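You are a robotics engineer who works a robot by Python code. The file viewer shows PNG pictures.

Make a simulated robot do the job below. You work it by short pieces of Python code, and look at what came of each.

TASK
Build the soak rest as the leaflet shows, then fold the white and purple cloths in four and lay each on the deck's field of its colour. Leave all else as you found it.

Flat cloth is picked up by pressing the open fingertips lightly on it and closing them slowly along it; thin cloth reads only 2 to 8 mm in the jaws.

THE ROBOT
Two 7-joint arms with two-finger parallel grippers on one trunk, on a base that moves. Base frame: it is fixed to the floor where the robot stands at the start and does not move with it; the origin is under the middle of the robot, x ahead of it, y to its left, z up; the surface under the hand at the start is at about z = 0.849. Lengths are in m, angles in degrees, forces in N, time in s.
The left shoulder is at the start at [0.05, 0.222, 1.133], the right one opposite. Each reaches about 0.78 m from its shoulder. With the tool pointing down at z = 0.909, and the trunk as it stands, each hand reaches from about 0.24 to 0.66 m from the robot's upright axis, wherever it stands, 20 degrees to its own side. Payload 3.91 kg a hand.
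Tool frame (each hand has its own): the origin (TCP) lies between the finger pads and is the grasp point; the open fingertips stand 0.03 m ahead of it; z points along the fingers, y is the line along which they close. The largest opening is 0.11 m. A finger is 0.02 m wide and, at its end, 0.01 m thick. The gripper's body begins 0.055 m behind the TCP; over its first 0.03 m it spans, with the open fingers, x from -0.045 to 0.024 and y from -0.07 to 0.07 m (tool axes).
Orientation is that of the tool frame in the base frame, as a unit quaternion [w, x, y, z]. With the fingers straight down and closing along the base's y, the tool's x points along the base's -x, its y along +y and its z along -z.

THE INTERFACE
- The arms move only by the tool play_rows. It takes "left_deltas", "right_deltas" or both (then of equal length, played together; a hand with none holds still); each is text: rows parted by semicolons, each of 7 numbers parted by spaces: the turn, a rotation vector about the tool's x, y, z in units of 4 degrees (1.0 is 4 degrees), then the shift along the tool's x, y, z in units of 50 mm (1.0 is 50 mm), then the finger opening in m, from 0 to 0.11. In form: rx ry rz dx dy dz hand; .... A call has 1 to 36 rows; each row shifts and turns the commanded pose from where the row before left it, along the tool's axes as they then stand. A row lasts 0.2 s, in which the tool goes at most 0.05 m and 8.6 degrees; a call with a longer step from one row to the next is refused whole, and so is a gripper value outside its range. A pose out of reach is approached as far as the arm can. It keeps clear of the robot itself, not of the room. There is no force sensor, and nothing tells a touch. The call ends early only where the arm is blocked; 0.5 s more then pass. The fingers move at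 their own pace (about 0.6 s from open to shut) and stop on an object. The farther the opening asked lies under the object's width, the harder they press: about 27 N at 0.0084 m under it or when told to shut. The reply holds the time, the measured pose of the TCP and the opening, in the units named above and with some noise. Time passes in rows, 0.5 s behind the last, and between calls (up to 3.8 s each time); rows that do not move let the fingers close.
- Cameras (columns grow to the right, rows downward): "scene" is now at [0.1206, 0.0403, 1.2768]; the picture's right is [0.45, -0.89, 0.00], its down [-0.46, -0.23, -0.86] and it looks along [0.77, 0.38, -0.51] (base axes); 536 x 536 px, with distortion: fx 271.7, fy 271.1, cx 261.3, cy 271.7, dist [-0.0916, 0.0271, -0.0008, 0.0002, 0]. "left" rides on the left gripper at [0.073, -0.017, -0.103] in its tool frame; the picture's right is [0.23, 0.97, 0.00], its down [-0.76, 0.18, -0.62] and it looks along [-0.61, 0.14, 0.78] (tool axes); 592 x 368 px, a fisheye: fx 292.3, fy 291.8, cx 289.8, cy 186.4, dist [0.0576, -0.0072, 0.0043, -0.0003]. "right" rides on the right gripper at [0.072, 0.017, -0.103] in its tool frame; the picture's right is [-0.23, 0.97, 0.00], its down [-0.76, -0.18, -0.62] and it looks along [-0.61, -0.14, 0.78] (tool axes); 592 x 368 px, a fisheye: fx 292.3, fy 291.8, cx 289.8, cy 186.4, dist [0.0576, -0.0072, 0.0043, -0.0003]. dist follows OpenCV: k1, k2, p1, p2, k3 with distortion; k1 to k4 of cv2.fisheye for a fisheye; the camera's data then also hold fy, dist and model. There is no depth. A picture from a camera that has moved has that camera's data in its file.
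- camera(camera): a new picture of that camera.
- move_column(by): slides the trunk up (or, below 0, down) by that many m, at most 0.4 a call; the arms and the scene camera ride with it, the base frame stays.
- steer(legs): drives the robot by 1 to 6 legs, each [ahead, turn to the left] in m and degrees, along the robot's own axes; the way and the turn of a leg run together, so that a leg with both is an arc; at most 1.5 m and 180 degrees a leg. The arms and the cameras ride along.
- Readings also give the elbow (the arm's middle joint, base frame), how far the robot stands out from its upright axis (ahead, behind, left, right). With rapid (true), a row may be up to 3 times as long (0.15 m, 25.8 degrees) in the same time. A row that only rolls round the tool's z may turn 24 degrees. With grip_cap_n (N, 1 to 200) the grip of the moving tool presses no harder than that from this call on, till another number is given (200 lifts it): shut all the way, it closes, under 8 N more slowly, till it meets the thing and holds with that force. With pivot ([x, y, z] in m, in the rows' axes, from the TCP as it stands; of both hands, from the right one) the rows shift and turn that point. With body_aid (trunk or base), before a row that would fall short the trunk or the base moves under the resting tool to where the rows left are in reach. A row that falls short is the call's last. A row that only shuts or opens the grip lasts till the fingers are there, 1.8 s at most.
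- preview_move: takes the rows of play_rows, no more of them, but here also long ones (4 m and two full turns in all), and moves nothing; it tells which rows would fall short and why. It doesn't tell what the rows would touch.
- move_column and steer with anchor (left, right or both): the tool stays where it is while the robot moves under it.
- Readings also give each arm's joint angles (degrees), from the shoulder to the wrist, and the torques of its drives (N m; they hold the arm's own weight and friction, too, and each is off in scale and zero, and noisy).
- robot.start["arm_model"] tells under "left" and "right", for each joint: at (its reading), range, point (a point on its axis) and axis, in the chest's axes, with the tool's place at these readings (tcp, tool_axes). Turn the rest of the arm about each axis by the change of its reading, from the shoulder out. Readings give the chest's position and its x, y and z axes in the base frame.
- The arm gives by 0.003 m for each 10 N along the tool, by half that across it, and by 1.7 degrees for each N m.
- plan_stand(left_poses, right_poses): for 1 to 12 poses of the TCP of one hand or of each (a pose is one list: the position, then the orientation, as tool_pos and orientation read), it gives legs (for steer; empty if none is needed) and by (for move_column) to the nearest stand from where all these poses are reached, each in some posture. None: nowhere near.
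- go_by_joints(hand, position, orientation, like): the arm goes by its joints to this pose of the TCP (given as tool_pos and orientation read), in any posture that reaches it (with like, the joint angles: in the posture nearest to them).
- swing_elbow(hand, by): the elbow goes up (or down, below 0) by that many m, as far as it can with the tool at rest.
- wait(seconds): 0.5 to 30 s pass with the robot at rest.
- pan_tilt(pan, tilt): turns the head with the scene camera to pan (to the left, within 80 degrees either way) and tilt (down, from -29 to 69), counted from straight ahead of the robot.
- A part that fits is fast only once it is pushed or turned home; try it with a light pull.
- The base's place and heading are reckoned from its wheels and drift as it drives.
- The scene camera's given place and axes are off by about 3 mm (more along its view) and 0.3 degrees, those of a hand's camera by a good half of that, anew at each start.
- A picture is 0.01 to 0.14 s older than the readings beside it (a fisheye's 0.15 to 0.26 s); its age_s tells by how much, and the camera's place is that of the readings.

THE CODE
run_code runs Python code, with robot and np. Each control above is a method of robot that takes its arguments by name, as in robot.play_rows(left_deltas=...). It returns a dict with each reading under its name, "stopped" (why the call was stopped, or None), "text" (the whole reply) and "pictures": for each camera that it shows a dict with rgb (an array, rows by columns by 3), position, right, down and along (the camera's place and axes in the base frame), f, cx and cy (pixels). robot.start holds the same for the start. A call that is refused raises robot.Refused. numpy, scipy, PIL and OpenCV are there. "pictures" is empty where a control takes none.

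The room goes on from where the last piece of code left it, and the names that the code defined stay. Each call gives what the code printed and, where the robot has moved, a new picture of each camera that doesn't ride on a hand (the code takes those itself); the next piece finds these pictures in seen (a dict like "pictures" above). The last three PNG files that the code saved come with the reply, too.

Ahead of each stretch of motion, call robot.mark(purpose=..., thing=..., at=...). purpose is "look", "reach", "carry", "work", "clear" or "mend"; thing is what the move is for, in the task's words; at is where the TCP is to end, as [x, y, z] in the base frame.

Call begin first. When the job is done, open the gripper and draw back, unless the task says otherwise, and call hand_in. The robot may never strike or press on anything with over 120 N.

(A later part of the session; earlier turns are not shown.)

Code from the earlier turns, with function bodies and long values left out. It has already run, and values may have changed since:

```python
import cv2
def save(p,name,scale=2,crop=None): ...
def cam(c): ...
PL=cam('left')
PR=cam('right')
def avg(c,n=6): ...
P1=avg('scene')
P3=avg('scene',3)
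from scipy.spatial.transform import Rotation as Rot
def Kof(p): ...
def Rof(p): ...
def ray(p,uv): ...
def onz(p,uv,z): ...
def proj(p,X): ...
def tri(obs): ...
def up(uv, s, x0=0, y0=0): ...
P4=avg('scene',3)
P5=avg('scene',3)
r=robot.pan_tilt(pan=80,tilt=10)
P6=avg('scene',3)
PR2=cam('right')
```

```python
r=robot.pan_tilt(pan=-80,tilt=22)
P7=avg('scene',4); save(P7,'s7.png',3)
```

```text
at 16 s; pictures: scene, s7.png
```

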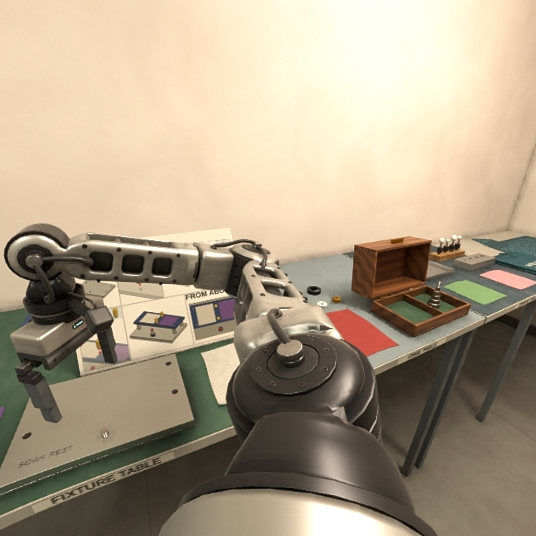

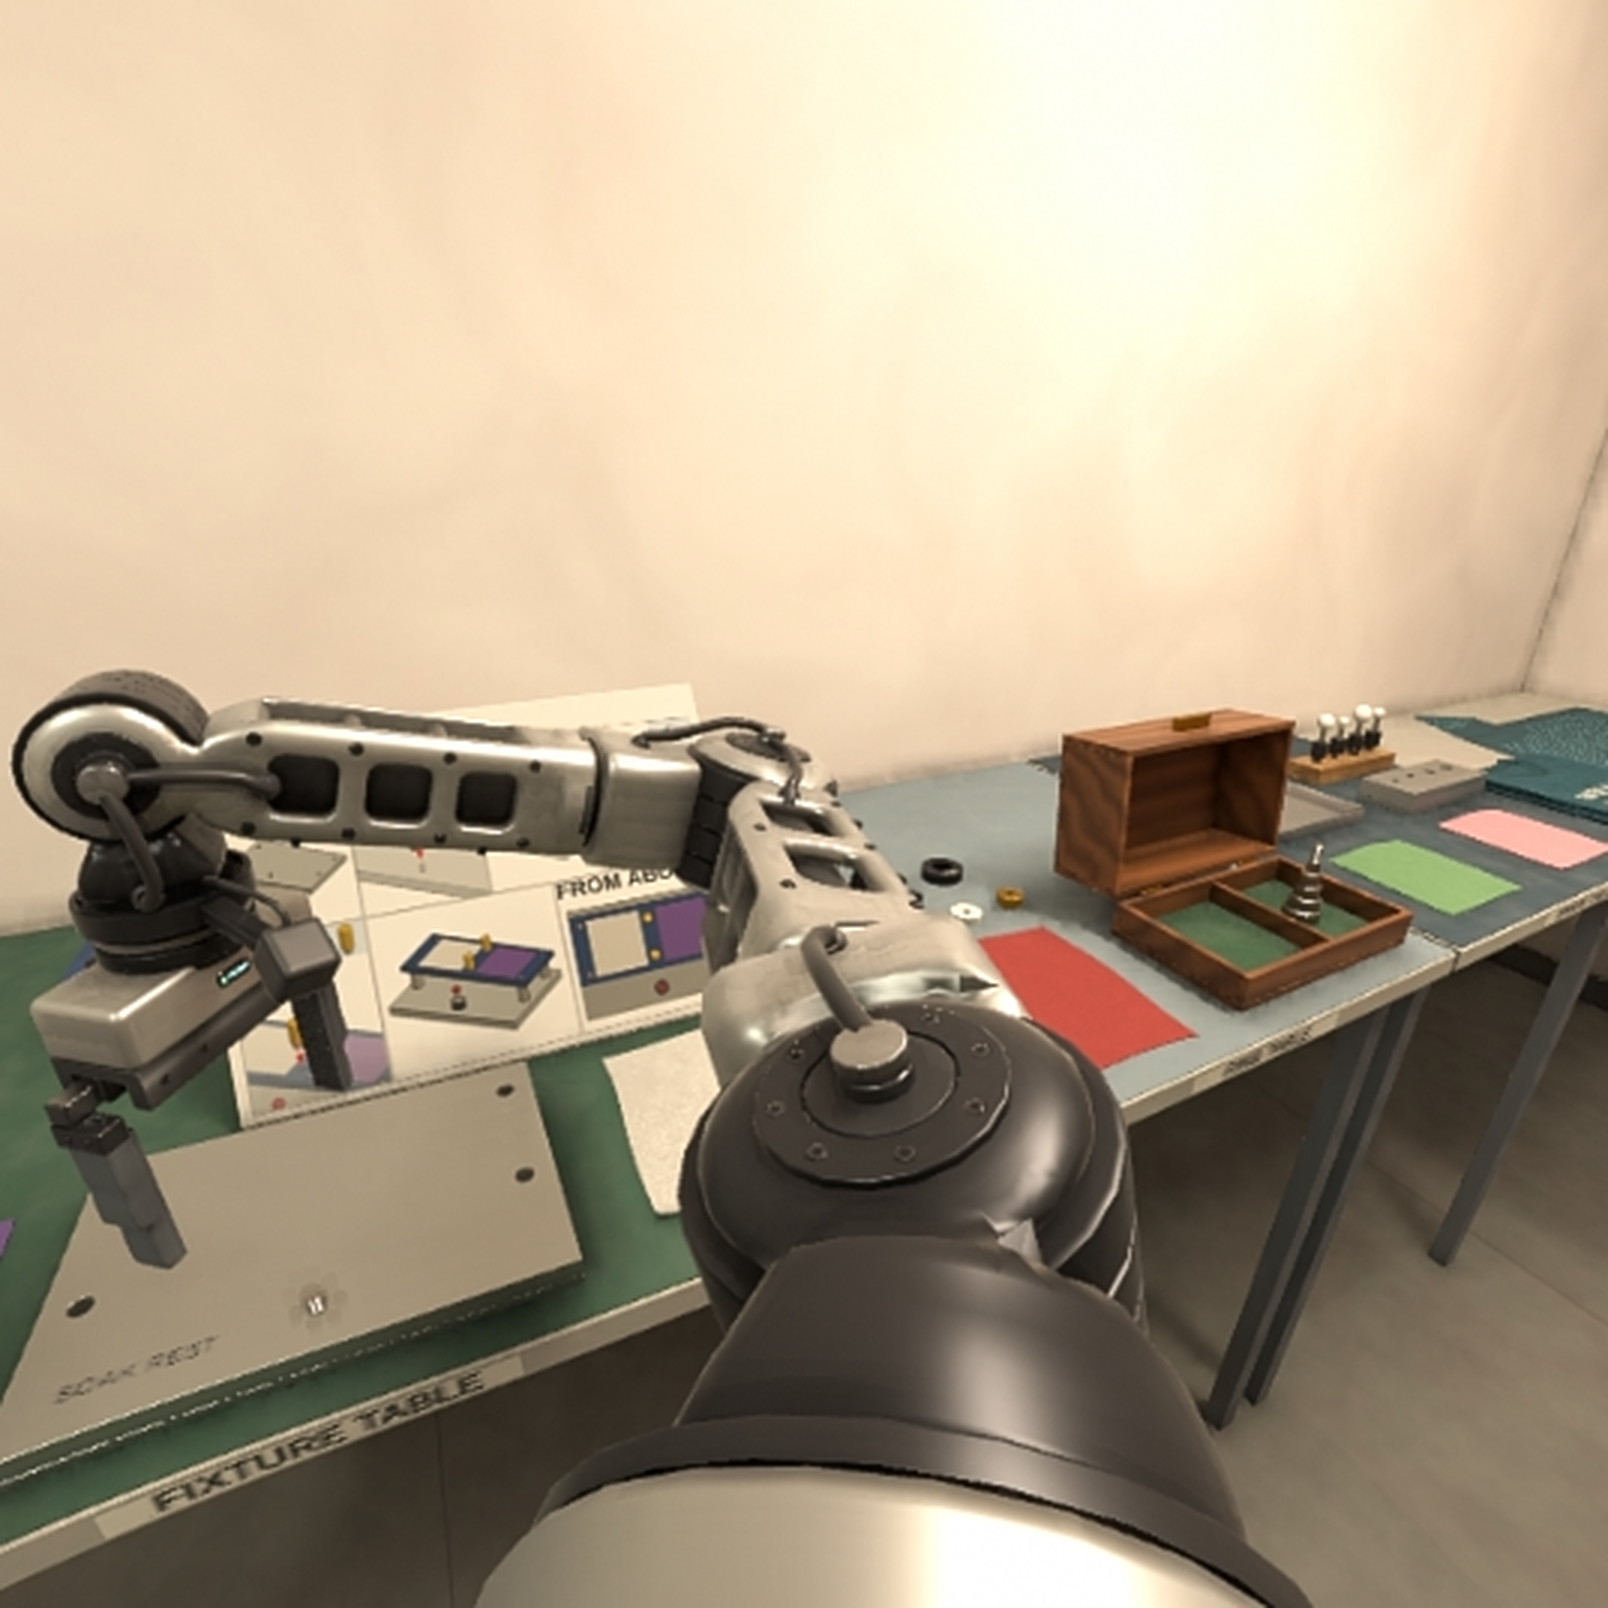

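```python
from scipy.optimize import least_squares
from scipy.spatial.transform import Slerp
AM=robot.start['arm_model']
def q2R(q): return Rot.from_quat([q[1],q[2],q[3],q[0]]).as_matrix()
def R2q(R):
    x,y,z,w=Rot.from_matrix(R).as_quat(); return [float(w),float(x),float(y),float(z)]
def Rz(a): return Rot.from_euler('z',a,degrees=True).as_matrix()
def Ry(a): return Rot.from_euler('y',a,degrees=True).as_matrix()
def Rx(a): return Rot.from_euler('x',a,degrees=True).as_matrix()
D0=np.diag([-1.,1,-1])
def ori(yaw=0,tilt=0,roll=0):
    # tool down, turned by yaw about base z; tilt>0: fingers lean toward the heading 'yaw'
    return Rz(yaw)@Ry(-tilt)@Rx(roll)@D0
def fk(h,q,full=False):
    m=AM[h];R=np.eye(3);t=np.zeros(3);pts=[]
    for i in range(7):
        a=np.array(m['axis'][i]);a=a/np.linalg.norm(a);p=np.array(m['point'][i])
        pts.append(R@p+t)
        Ri=Rot.from_rotvec(a*np.radians(q[i]-m['at'][i])).as_matrix()
        t=t+R@(p-Ri@p);R=R@Ri
    out=(R@np.array(m['tcp'])+t,R@np.array(m['tool_axes']).T)
    return out+(np.array(pts),) if full else out
def ik(h,p,R,stand,q0,w=0.0005):
    # stand=(x,y,heading,chest z)
    Rc=Rz(stand[2]);c=np.array([stand[0],stand[1],stand[3]])
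    pl=Rc.T@(np.array(p)-c);Rl=Rc.T@R
    lo,hi=np.array(AM[h]['range']).T
    q0=np.clip(np.array(q0,float),lo+2.1,hi-2.1)
    def f(q):
        a,B=fk(h,q); return np.r_[(a-pl)*10,Rot.from_matrix(B@Rl.T).as_rotvec()*2,w*(q-q0)*0.1]
    s=least_squares(f,q0,bounds=(lo+2,hi-2),max_nfev=60)
    a,B,pts=fk(h,s.x,True)
    return s.x,np.linalg.norm(a-pl),np.degrees(np.linalg.norm(Rot.from_matrix(B@Rl.T).as_rotvec())),pts@Rc.T+c
HC={'left':(np.array([0.073,-0.017,-0.103]),),'right':(np.array([0.072,0.017,-0.103]),)}
ST=robot.start
def camrel(p,pos,R): return R.T@(p['position']-pos),R.T@Rof(p)
HC['left']=camrel(PL,np.array(ST['left_tool_pos']),q2R(ST['left_orientation']))
HC['right']=camrel(PR,np.array(ST['right_tool_pos']),q2R(ST['right_orientation']))
print(HC)
def fakecam(h,pos,R):
    p=dict(PL if h=='left' else PR); p['position']=np.array(pos)+R@HC[h][0]; M=R@HC[h][1]
    p['right'],p['down'],p['along']=M.T; return p
maskL=np.ones((368,592),np.uint8)
cv2.fillPoly(maskL,[(np.array([(0,736),(20,660),(120,500),(95,445),(160,350),(340,195),(375,200),(370,280),(300,385),(805,475),(755,335),(790,285),(870,360),(950,490),(1065,736)])/2).astype(np.int32)],0)
g=np.array([[x,y,0.87] for x in np.arange(0.8,1.15,0.025) for y in np.arange(-0.33,0.11,0.025)])
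LF=np.array([[0.705,0.119,0.849],[0.675,-0.307,0.849],[0.854,0.107,1.116]])
def occl(o,X):
    e1=LF[1]-LF[0];e2=LF[2]-LF[0];out=[]
    for x in X:
        a,b,t=np.linalg.solve(np.c_[e1,e2,o-x],o-LF[0]); out.append(0<a<1 and 0<b<1 and 0<t<1)
    return np.array(out)
res=[]
for z in (1.0,1.05,1.1,1.15,1.2):
  for yaw in range(-150,91,15):
    for tilt in (0,15,30,45):
        c=fakecam('left',[0.77,0.40,z],ori(yaw,tilt));u=proj(c,g)
        front=((g-c['position'])@c['along'])>0.05
        ok=front&(u[:,0]>3)&(u[:,0]<588)&(u[:,1]>3)&(u[:,1]<364)
        ok[ok]=maskL[u[ok,1].astype(int),u[ok,0].astype(int)]>0
        ok&=~occl(c['position'],g)
        res.append((round(ok.mean(),2),z,yaw,tilt))
for t in (0,15,30,45):
    for z in (1.0,1.1,1.2): print(sorted([r for r in res if r[3]==t and r[1]==z])[::-1][:3])
```

```text
{'left': (array([ 0.0718, -0.0169, -0.1032]), array([[ 0.2279, -0.7616, -0.6067],
       [ 0.9737,  0.1788,  0.1413],
       [ 0.0008, -0.6229,  0.7823]])), 'right': (array([ 0.0731,  0.0166, -0.1049]), array([[-0.2281, -0.7603, -0.6083],
       [ 0.9736, -0.1786, -0.1419],
       [-0.0008, -0.6246,  0.781 ]]))}
[(np.float64(0.59), 1.0, -135, 0), (np.float64(0.57), 1.0, -150, 0), (np.float64(0.29), 1.0, -15, 0)]
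[(np.float64(0.78), 1.1, -150, 0), (np.float64(0.65), 1.1, -135, 0), (np.float64(0.42), 1.1, -15, 0)]
[(np.float64(0.91), 1.2, -150, 0), (np.float64(0.65), 1.2, -135, 0), (np.float64(0.48), 1.2, 0, 0)]
[(np.float64(0.65), 1.0, -135, 15), (np.float64(0.5), 1.0, -150, 15), (np.float64(0.38), 1.0, -15, 15)]
[(np.float64(0.8), 1.1, -135, 15), (np.float64(0.65), 1.1, -150, 15), (np.float64(0.54), 1.1, -15, 15)]
[(np.float64(0.89), 1.2, -135, 15), (np.float64(0.8), 1.2, -150, 15), (np.float64(0.58), 1.2, -120, 15)]
[(np.float64(0.77), 1.0, -135, 30), (np.float64(0.56), 1.0, -15, 30), (np.float64(0.56), 1.0, -120, 30)]
[(np.float64(0.92), 1.1, -135, 30), (np.float64(0.9), 1.1, -75, 30), (np.float64(0.83), 1.1, -90, 30)]
[(np.float64(0.97), 1.2, -135, 30), (np.float64(0.87), 1.2, -120, 30), (np.float64(0.84), 1.2, -90, 30)]
[(np.float64(0.98), 1.0, -75, 45), (np.float64(0.84), 1.0, -90, 45), (np.float64(0.79), 1.0, -135, 45)]
[(np.float64(0.98), 1.1, -120, 45), (np.float64(0.97), 1.1, -90, 45), (np.float64(0.97), 1.1, -105, 45)]
[(np.float64(0.98), 1.2, -120, 45), (np.float64(0.95), 1.2, -105, 45), (np.float64(0.91), 1.2, -90, 45)]
at 16 s; pictures: none, as the robot has not moved
```

```python
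CMD={};GR={'left':0.11,'right':0.11};LAST={}
def sync(r,hands=('left','right')):
    for h in hands: CMD[h]=(np.array(r[h+'_tool_pos'],float),q2R(r[h+'_orientation']))
def note(r):
    LAST.clear();LAST.update(r); return r
def stand():
    x,y,a=LAST['robot x, y, heading'];c=LAST['chest position'];ax=LAST['chest axes'][0]
    return (c[0],c[1],np.degrees(np.arctan2(ax[1],ax[0])),c[2])
def brief(r,hands=('left','right')):
    print('t',r['time_s'],'stopped',r['stopped'],'stand',np.round(stand(),4))
    for h in hands:
        p=np.array(r[h+'_tool_pos']);R=q2R(r[h+'_orientation'])
        print(' ',h,p,'err mm',np.round((p-CMD[h][0])*1000,1),'rot',np.round(np.degrees(Rot.from_matrix(R@CMD[h][1].T).as_rotvec()),1),'grip',r[h+'_grip_width'],'q',r[h+'_joint angles'],'tq',r[h+'_joint torques'],'elbow',r[h+'_elbow'])
def lerp(A,B,t):
    rv=Rot.from_matrix(A[1].T@B[1]).as_rotvec()
    return (A[0]+(B[0]-A[0])*t,A[1]@Rot.from_rotvec(rv*t).as_matrix(),A[2]+(B[2]-A[2])*t)
def W(p,R=None,g=None,v=0.04,r=0.04): return dict(p=p,R=R,g=g,v=v,r=r)
def plan(h,wps,wmax=7.5,acc=0.016,start=None):
    cur=start or (CMD[h][0],CMD[h][1],GR[h]);K=[cur]
    for w in wps:
        cur=(np.array(w['p'],float) if w['p'] is not None else cur[0],w['R'] if w['R'] is not None else cur[1],w['g'] if w['g'] is not None else cur[2]);K.append(cur)
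    n=len(wps);L=[max(np.linalg.norm(K[i+1][0]-K[i][0]),np.linalg.norm(Rot.from_matrix(K[i][1].T@K[i+1][1]).as_rotvec())*0.3,1e-6) for i in range(n)]
    rr=[0]+[min(wps[i]['r'],L[i]*0.5,L[i+1]*0.5) for i in range(n-1)]+[0]
    S=[];V=[]
    for i in range(n):
        a=rr[i]/L[i];b=1-rr[i+1]/L[i]
        for t in np.linspace(a,b,40,endpoint=(i==n-1)): S.append(lerp(K[i],K[i+1],t));V.append(wps[i]['v'])
        if i<n-1 and rr[i+1]>0:
            A=lerp(K[i],K[i+1],b);B=lerp(K[i+1],K[i+2],rr[i+1]/L[i+1])
            for t in np.linspace(0,1,20,endpoint=False):
                S.append(lerp(lerp(A,K[i+1],t),lerp(K[i+1],B,t),t));V.append(wps[i]['v']*(1-t)+t*wps[i+1]['v'])
    ds=np.array([max(np.linalg.norm(S[i+1][0]-S[i][0]),np.degrees(np.linalg.norm(Rot.from_matrix(S[i][1].T@S[i+1][1]).as_rotvec()))/wmax*V[i],1e-9) for i in range(len(S)-1)])
    v=np.array(V,float);v[0]=min(v[0],0.004);v[-1]=min(v[-1],0.002)
    for i in range(1,len(v)): v[i]=min(v[i],np.sqrt(v[i-1]**2+2*acc*ds[i-1]))
    for i in range(len(v)-2,-1,-1): v[i]=min(v[i],np.sqrt(v[i+1]**2+2*acc*0.7*ds[i]))
    T=np.r_[0,np.cumsum(ds/((v[1:]+v[:-1])/2))];N=max(1,int(np.ceil(T[-1])))
    out=[]
    for k in range(1,N+1):
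        t=T[-1]*k/N;i=min(np.searchsorted(T,t,side='right')-1,len(S)-2)
        out.append(lerp(S[i],S[i+1],min(1,(t-T[i])/(T[i+1]-T[i]))))
    return out
def rows(h,seq,start=None):
    p,R=start or CMD[h];o=[]
    for a,B,g in seq:
        rv=np.degrees(Rot.from_matrix(R.T@B).as_rotvec())/4;d=R.T@(a-p)/0.05
        o.append(' '.join('%.5f'%x for x in np.r_[rv,d])+' %.4f'%g);p,R=a,B
    return '; '.join(o)
def play(left=None,right=None,show=True,dry=False,**kw):
    sq={k:list(v) for k,v in (('left',left),('right',right)) if v}
    n=max(len(v) for v in sq.values())
    for v in sq.values(): v+= [v[-1]]*(n-len(v))
    if dry:
        r=robot.preview_move(**{h+'_deltas':rows(h,v[:36]) for h,v in sq.items()}); print(n,'rows;',r['text']); return r
    for i in range(0,n,36):
        r=note(robot.play_rows(**{h+'_deltas':rows(h,v[i:i+36]) for h,v in sq.items()},**kw))
        for h,v in sq.items():
            e=v[i:i+36][-1];CMD[h]=(e[0],e[1]);GR[h]=e[2]
        if r['stopped']: print(r['text']);break
    if show: brief(r,tuple(sq))
    return r
def go(h,*wps,**kw): return play(**{h:plan(h,wps)},**kw)
def grip(h,g,n=1,**kw): return play(**{h:[(CMD[h][0],CMD[h][1],g)]*n},**kw)
def mark(purpose,thing,at): robot.mark(purpose=purpose,thing=thing,at=[round(float(x),4) for x in at])
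def drive(legs,**kw):
    r=note(robot.steer(legs=legs,**kw));sync(r);brief(r);return r
def head(pan,tilt): return note(robot.pan_tilt(pan=pan,tilt=tilt))
mark('reach','stylus with the red ball',[0.56,0.41,1.007])
r=drive([[0,-10],[0.235,-44.4]])
print(r['text'])
head(20,42)
P8=avg('scene',4);save(P8,'s8.png',3)
```

```text
t 19.4 stopped None stand [ 0.2183  0.0732 -3.1585  1.1329]
  left [0.5651 0.4129 1.0057] err mm [0. 0. 0.] rot [0. 0. 0.] grip 0.11 q [-7.9, 107.9, 11.4, 122.5, 106.7, -83.1, 34.5] tq [4.76, 7.13, 6.82, -1.23, -0.09, 0.03, 0.03] elbow [0.3274, 0.5683, 1.2238]
  right [ 0.5767 -0.2896  1.0048] err mm [0. 0. 0.] rot [0. 0. 0.] grip 0.1099 q [75.8, 73.3, -61.3, 113.3, -87.7, 105.4, -140.7] tq [6.93, 1.87, 4.09, -0.37, -0.02, -0.01, 0.03] elbow [0.3399, -0.4386, 1.1166]
time_s: 19.4
left_tool_pos: [0.5651, 0.4129, 1.0057]
left_orientation: [0.0, 0.026, 1.0, 0.0]
left_grip_width: 0.11
left_joint angles: [-7.9, 107.9, 11.4, 122.5, 106.7, -83.1, 34.5]
left_joint torques: [4.76, 7.13, 6.82, -1.23, -0.09, 0.03, 0.03]
left_elbow: [0.3274, 0.5683, 1.2238]
right_tool_pos: [0.5767, -0.2896, 1.0048]
right_orientation: [0.0, 0.028, 1.0, 0.0]
right_grip_width: 0.1099
right_joint angles: [75.8, 73.3, -61.3, 113.3, -87.7, 105.4, -140.7]
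right_joint torques: [6.93, 1.87, 4.09, -0.37, -0.02, -0.01, 0.03]
right_elbow: [0.3399, -0.4386, 1.1166]
trunk travel left (down, up): [-0.375, 0.107]
robot x, y, heading: [0.2146, 0.072, -3.4]
stands out: [0.426, 0.293, 0.575, 0.57]
chest position: [0.2183, 0.0732, 1.1329]
chest axes: [[0.9985, -0.0551, 0.0002], [0.0551, 0.9985, 0.0001], [-0.0002, -0.0001, 1.0]]
head pan, tilt: [-79.9, 22.0]
at 22 s; pictures: scene, s8.png
```

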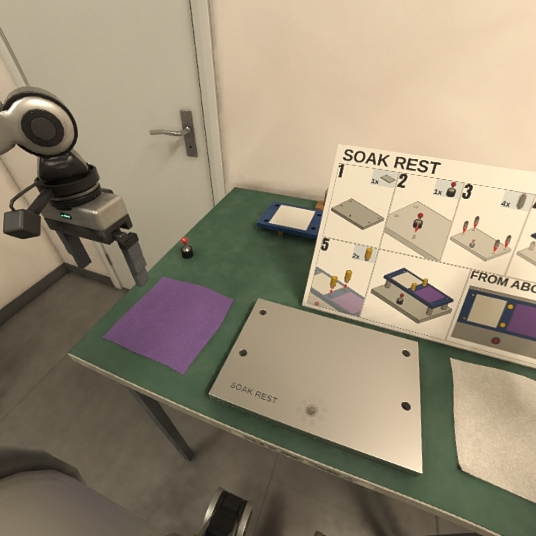

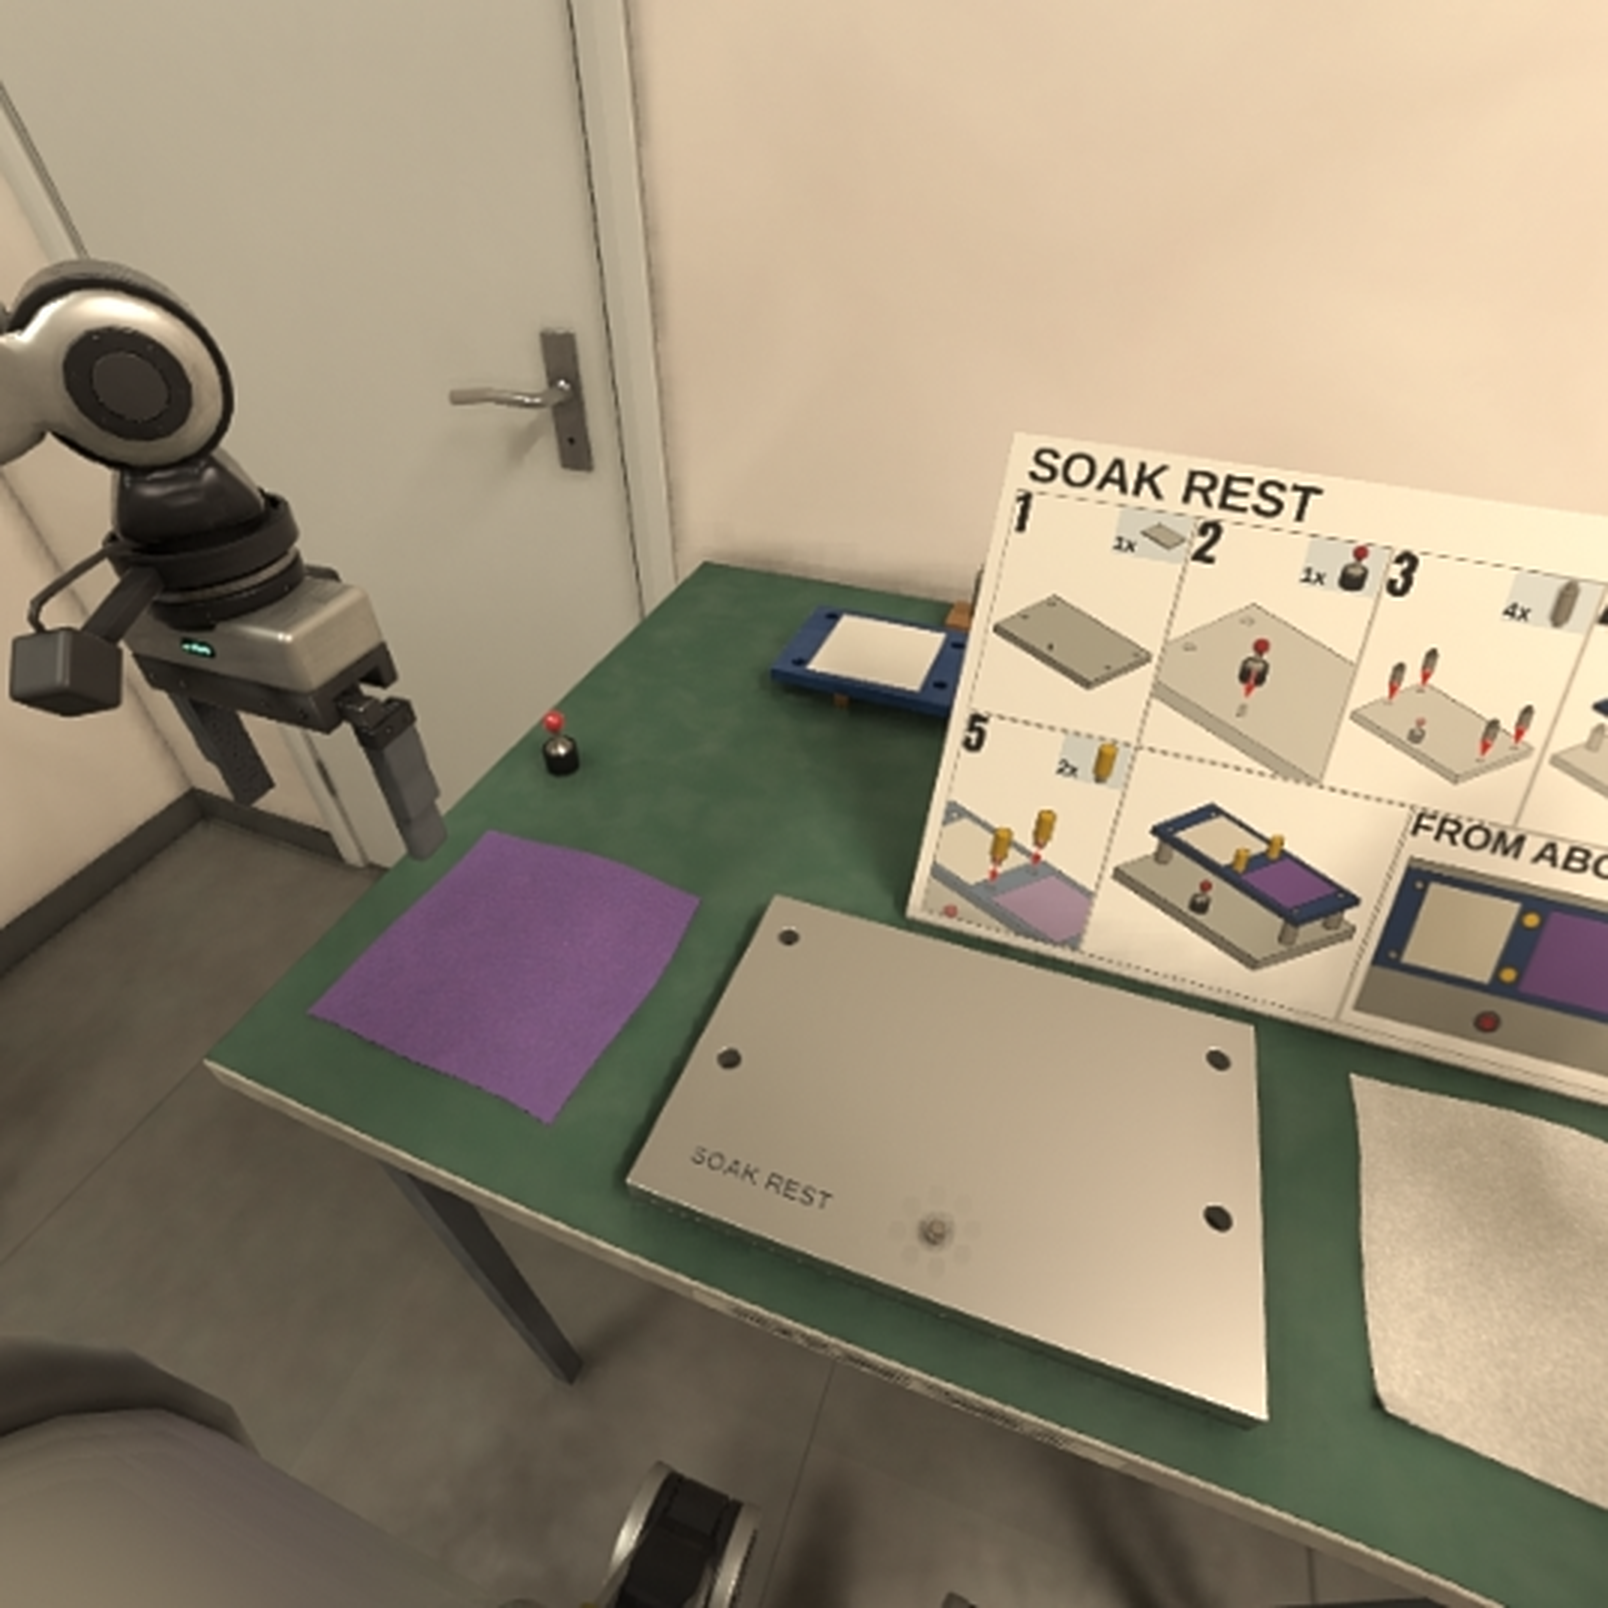

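```python
print(onz(P8,up((561,762),3),0.849),onz(P8,up((958,628),3),0.849))
def avgcam(c,n=3): return avg(c,n)
seq=plan('left',[W([0.74,0.40,1.07],ori(-72,36),0.07)])
play(left=seq,dry=True)
mark('reach','stylus with the red ball',[0.74,0.40,1.07])
r=play(left=seq)
L1=avg('left',4);save(L1,'l.png',3)
def camtcp(h,p):
    R=Rof(p)@HC[h][1].T
    off={'left':np.array([0.073,-0.017,-0.103]),'right':np.array([0.072,0.017,-0.103])}[h]
    return p['position']-R@off,R
print(camtcp('left',L1)[0],CMD['left'][0])
```

```text
[0.7843 0.4208 0.849 ] [1.1007 0.1396 0.849 ]
13 rows; every row is in reach
t 24.8 stopped None stand [ 0.2176  0.0726 -3.1757  1.1332]
  left [0.7415 0.3977 1.0713] err mm [ 1.5 -2.3  1.3] rot [-0.1 -0.1 -0.2] grip 0.0697 q [-47.6, 119.4, 43.9, 76.1, 143.7, -71.9, -68.3] tq [7.39, 5.98, 8.24, -2.18, 0.86, 0.13, 0.02] elbow [0.4212, 0.5358, 1.2268]
[0.7411 0.3992 1.0699] [0.74 0.4  1.07]
at 25 s; pictures: scene, l.png
```

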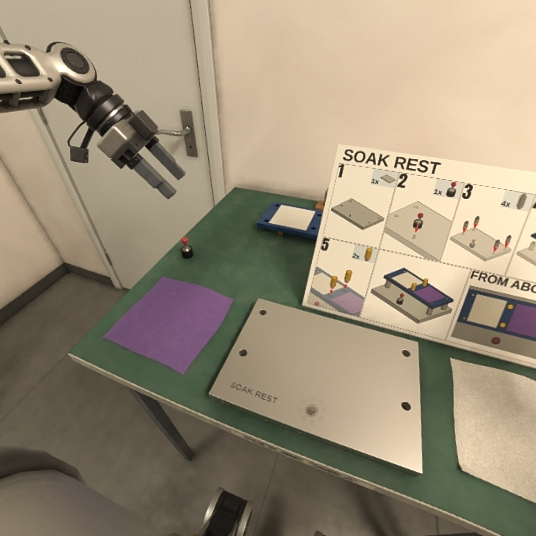

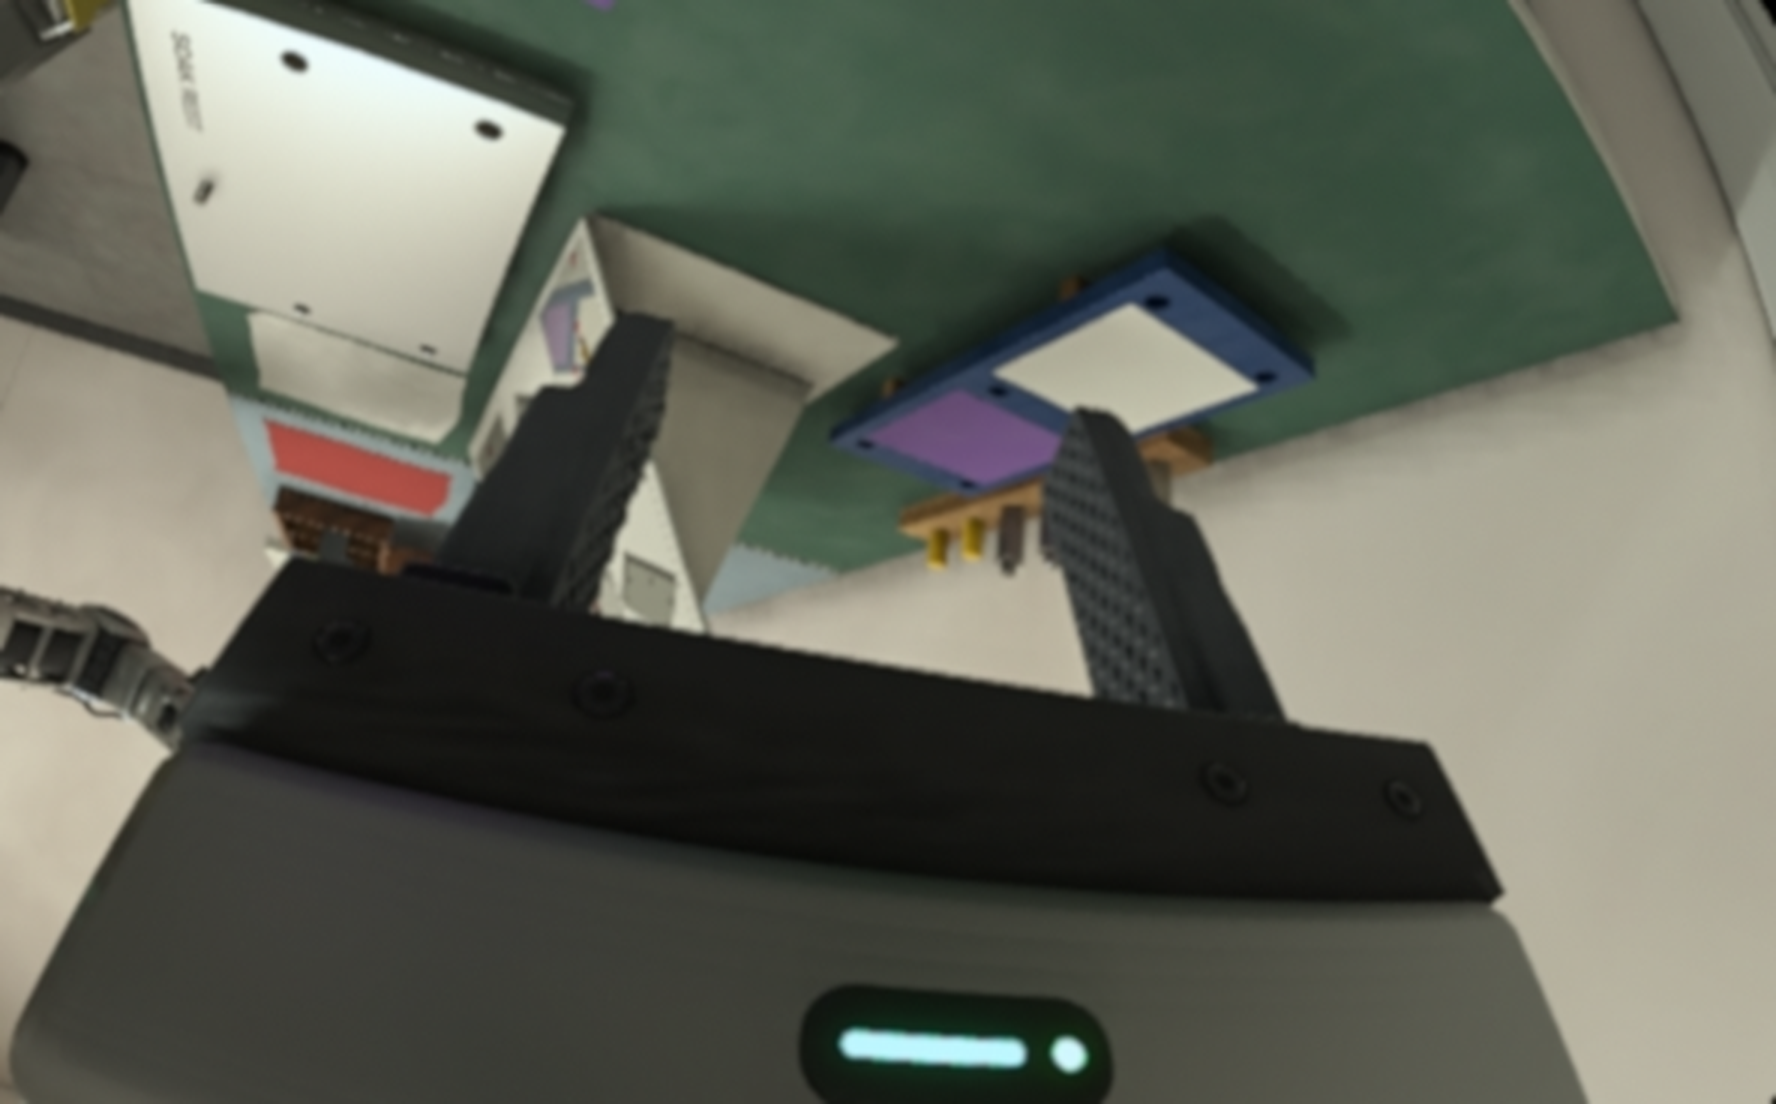

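```python
save(L1,'z.png',9,(270,70,450,200))
for n,uv,z in [('rackL top front',(1208,462),0.872),('rackL bottom front',(1200,428),0.849),('rackR bot',(903,510),0.849),('pin2',(937,533),0.872),('pin1',(973,520),0.872),('post4',(1012,508),0.872),('post1',(1157,462),0.872),('tBL',(1680,320),0.849),('tBR',(835,572),0.849),('leaf back corner',(897,341),0.849),('leaf fr',(588,215),0.849)]:
    print(n,onz(L1,up(uv,3),z))
print('deck FL top',tri([(L1,up((1168,266),3)),(P8,up((772,668),3))]))
print('deck BL top',tri([(L1,up((1315,376),3)),(P8,up((819,606),3))]))
print('hole FL',tri([(L1,up((1157,302),3)),(P8,up((799,662),3))]))
print('hole BL',tri([(L1,up((1266,378),3)),(P8,up((831,617),3))]))
print('hole mid F',tri([(L1,up((999,391),3)),(P8,up((939,685),3))]))
print('base hole BL',tri([(L1,up((488,130),3)),(P8,up((789,936),3))]))
print('base hole FL',tri([(L1,up((294,62),3)),(P8,up((729,1058),3))]))
print('base hole FR',tri([(L1,up((303,309),3)),(P8,up((1218,1218),3))]))
print('base hole BR',tri([(L1,up((428,349),3)),(P8,up((1218,1060),3))]))
print('table BL',tri([(L1,up((1680,320),3)),(P8,up((705,562),3))]))
print('table FL',onz(P8,up((205,1061),3),0.849))
```

```text
rackL top front [1.0927 0.1567 0.872 ]
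rackL bottom front [1.0871 0.1548 0.849 ]
rackR bot [ 1.0341 -0.1412  0.849 ]
pin2 [ 1.054  -0.1112  0.872 ]
pin1 [ 1.0555 -0.0589  0.872 ]
post4 [ 1.0598 -0.012   0.872 ]
post1 [1.0709 0.1315 0.872 ]
tBL [1.1571 0.4434 0.849 ]
tBR [ 1.0873 -0.3873  0.849 ]
leaf back corner [0.8835 0.1079 0.849 ]
leaf fr [0.6963 0.118  0.849 ]
deck FL top (array([0.9235, 0.2845, 0.8758]), [array([0.7, 2.6]), array([-0.5,  1.2])])
deck BL top (array([1.0464, 0.2742, 0.876 ]), [array([0.5, 2.2]), array([-0.3,  1.2])])
hole FL (array([0.9374, 0.2636, 0.8778]), [array([0.6, 2.2]), array([-0.4,  1.1])])
hole BL (array([1.0261, 0.2566, 0.8782]), [array([0.4, 1.6]), array([-0.3,  0.9])])
hole mid F (array([0.9374, 0.1392, 0.8775]), [array([0.5, 1.7]), array([-0.4,  1.1])])
base hole BL (array([0.6435, 0.1857, 0.8709]), [array([0.8, 1.4]), array([-0.8,  0.9])])
base hole FL (array([0.554 , 0.1922, 0.8705]), [array([0.6, 0.7]), array([-0.6,  0.5])])
base hole FR (array([ 0.5362, -0.0594,  0.8687]), [array([0.4, 0.7]), array([-0.7,  1. ])])
base hole BR (array([ 0.6256, -0.0649,  0.8696]), [array([0.5, 1.1]), array([-0.8,  1.2])])
table BL (array([1.1657, 0.4421, 0.8482]), [array([0.5, 2.2]), array([-0.2,  1. ])])
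table FL [0.4699 0.4892 0.849 ]
at 25 s; pictures: z.png
```

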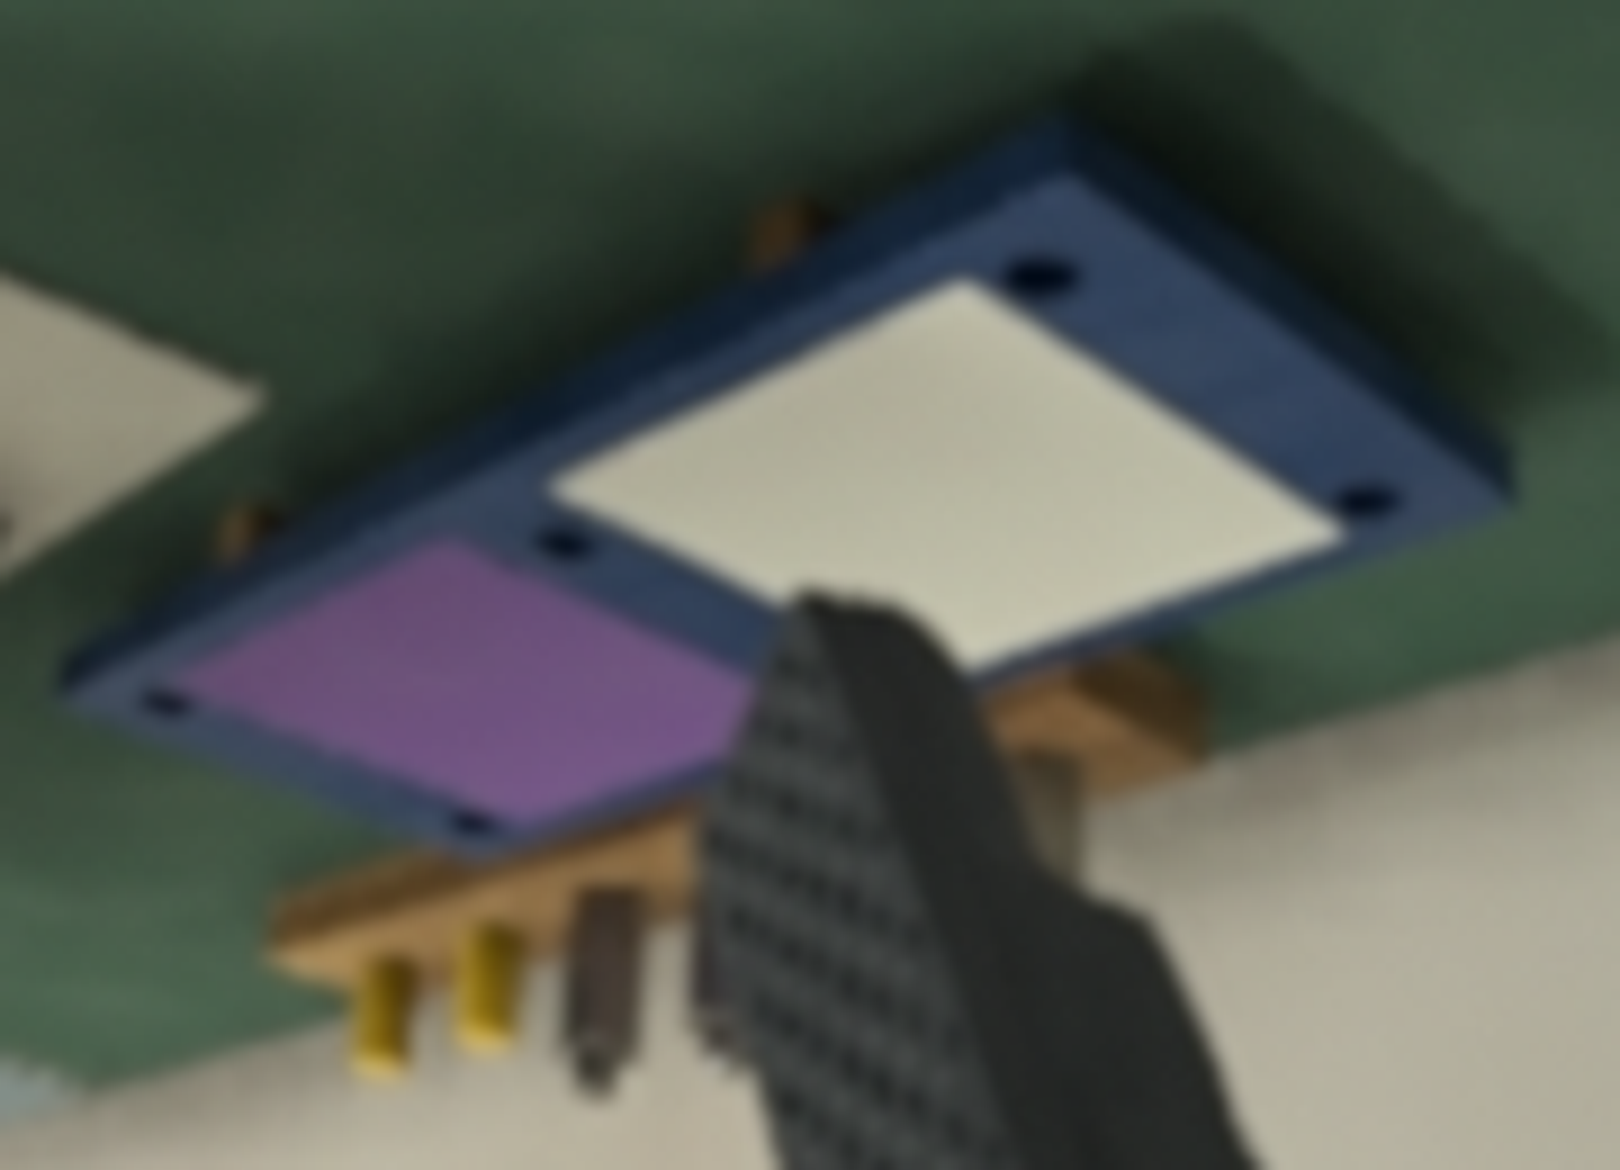

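```python
mark('look','room for the base',[0.74,0.40,1.07])
head(0,52)
P9=avg('scene',4);save(P9,'s9.png',3)
print(P9['position'],P8['position'],stand())
def tobot(X,s=None):
    s=s or stand(); return (np.array(X)-[s[0],s[1],0])@Rz(s[2])
for uv in [(665,1465),(750,1510),(620,1560)]:
    print([tobot(onz(P8,up(uv,3),z)) for z in (0.05,0.1,0.15)])
```

```text
[0.3326 0.0662 1.246 ] [0.3377 0.0946 1.2598] (0.2176, 0.0726, np.float64(-3.1756986099555395), 1.1332)
[array([0.2246, 0.2216, 0.05  ]), array([0.2202, 0.2136, 0.1   ]), array([0.2158, 0.2056, 0.15  ])]
[array([0.2191, 0.1088, 0.05  ]), array([0.215 , 0.1055, 0.1   ]), array([0.2108, 0.1022, 0.15  ])]
[array([0.1245, 0.2304, 0.05  ]), array([0.1242, 0.2221, 0.1   ]), array([0.124 , 0.2137, 0.15  ])]
at 26 s; pictures: scene, s9.png
```

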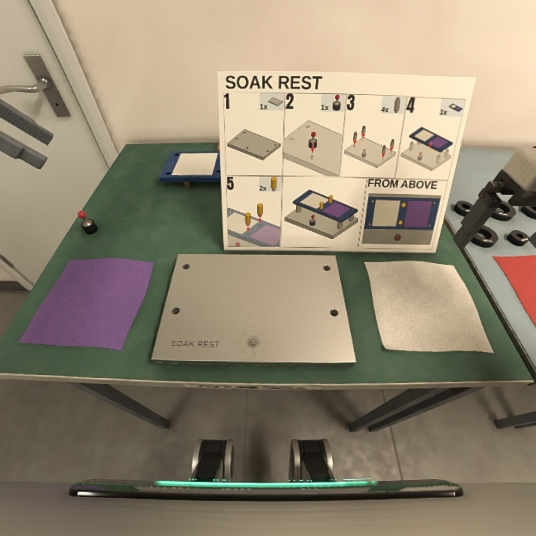

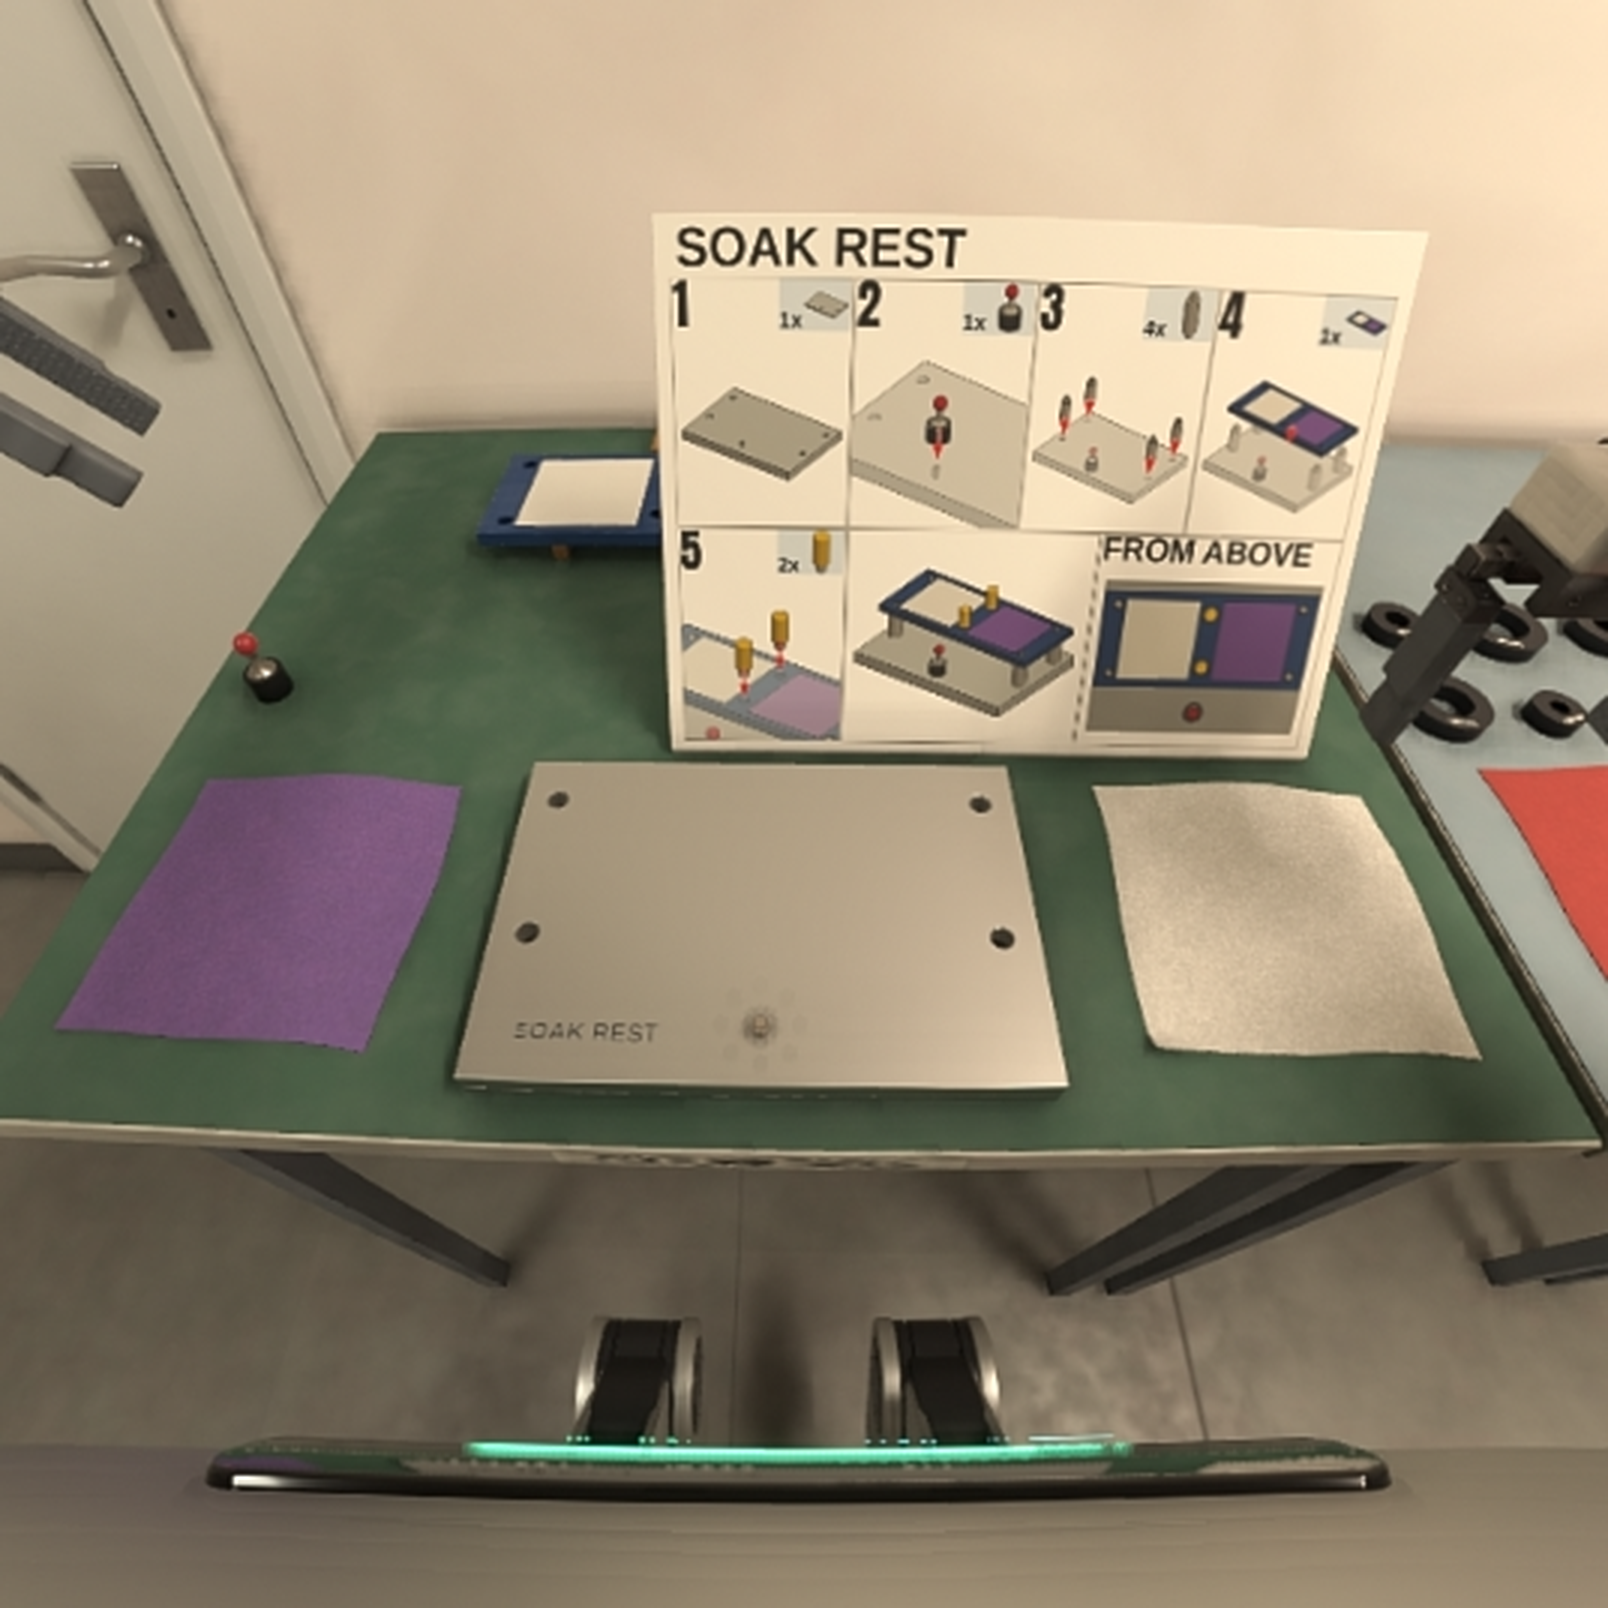

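```python
X,e=tri([(P8,up((665,1465),3)),(P9,up((598,1319),3))]);print(tobot(X),e)
X,e=tri([(L1,up((26,160),3)),(P9,up((940,1319),3))]);print(tobot(X),e)
X,e=tri([(L1,up((80,20),3)),(P9,up((640,1319),3))]);print(tobot(X),e)
for z in (0.1,0.3,0.5,0.7): print(z,tobot(onz(P9,up((598,1319),3),z)),tobot(onz(P9,up((578,1390),3),z)),tobot(onz(P9,up((997,1390),3),z)))
for uv in [(505,1285),(1050,1293)]: print(onz(P9,up(uv,3),0))
save(P9,'leaf.png',7,(212,66,480,256))
save(L1,'z.png',8,(0,0,90,130))
```

```text
[0.1837 0.1488 0.507 ] [array([-0.2,  0.4]), array([ 0.1, -0.4])]
[ 0.1399 -0.0565  0.8572] [array([5.4, 4.8]), array([-5.9, 10.1])]
[0.1641 0.0601 0.8201] [array([-5.7, -4. ]), array([ 5.1, -7.5])]
0.1 [0.2202 0.2308 0.1   ] [0.1439 0.2455 0.1   ] [ 0.1438 -0.2515  0.1   ]
0.3 [0.2019 0.1905 0.3   ] [0.1389 0.2027 0.3   ] [ 0.1388 -0.2076  0.3   ]
0.5 [0.1836 0.1502 0.5   ] [0.1339 0.1598 0.5   ] [ 0.1338 -0.1637  0.5   ]
0.7 [0.1652 0.11   0.7   ] [0.1288 0.117  0.7   ] [ 0.1288 -0.1198  0.7   ]
[0.5068 0.4419 0.    ]
[ 0.456  -0.3034  0.    ]
at 26 s; pictures: leaf.png, z.png
```

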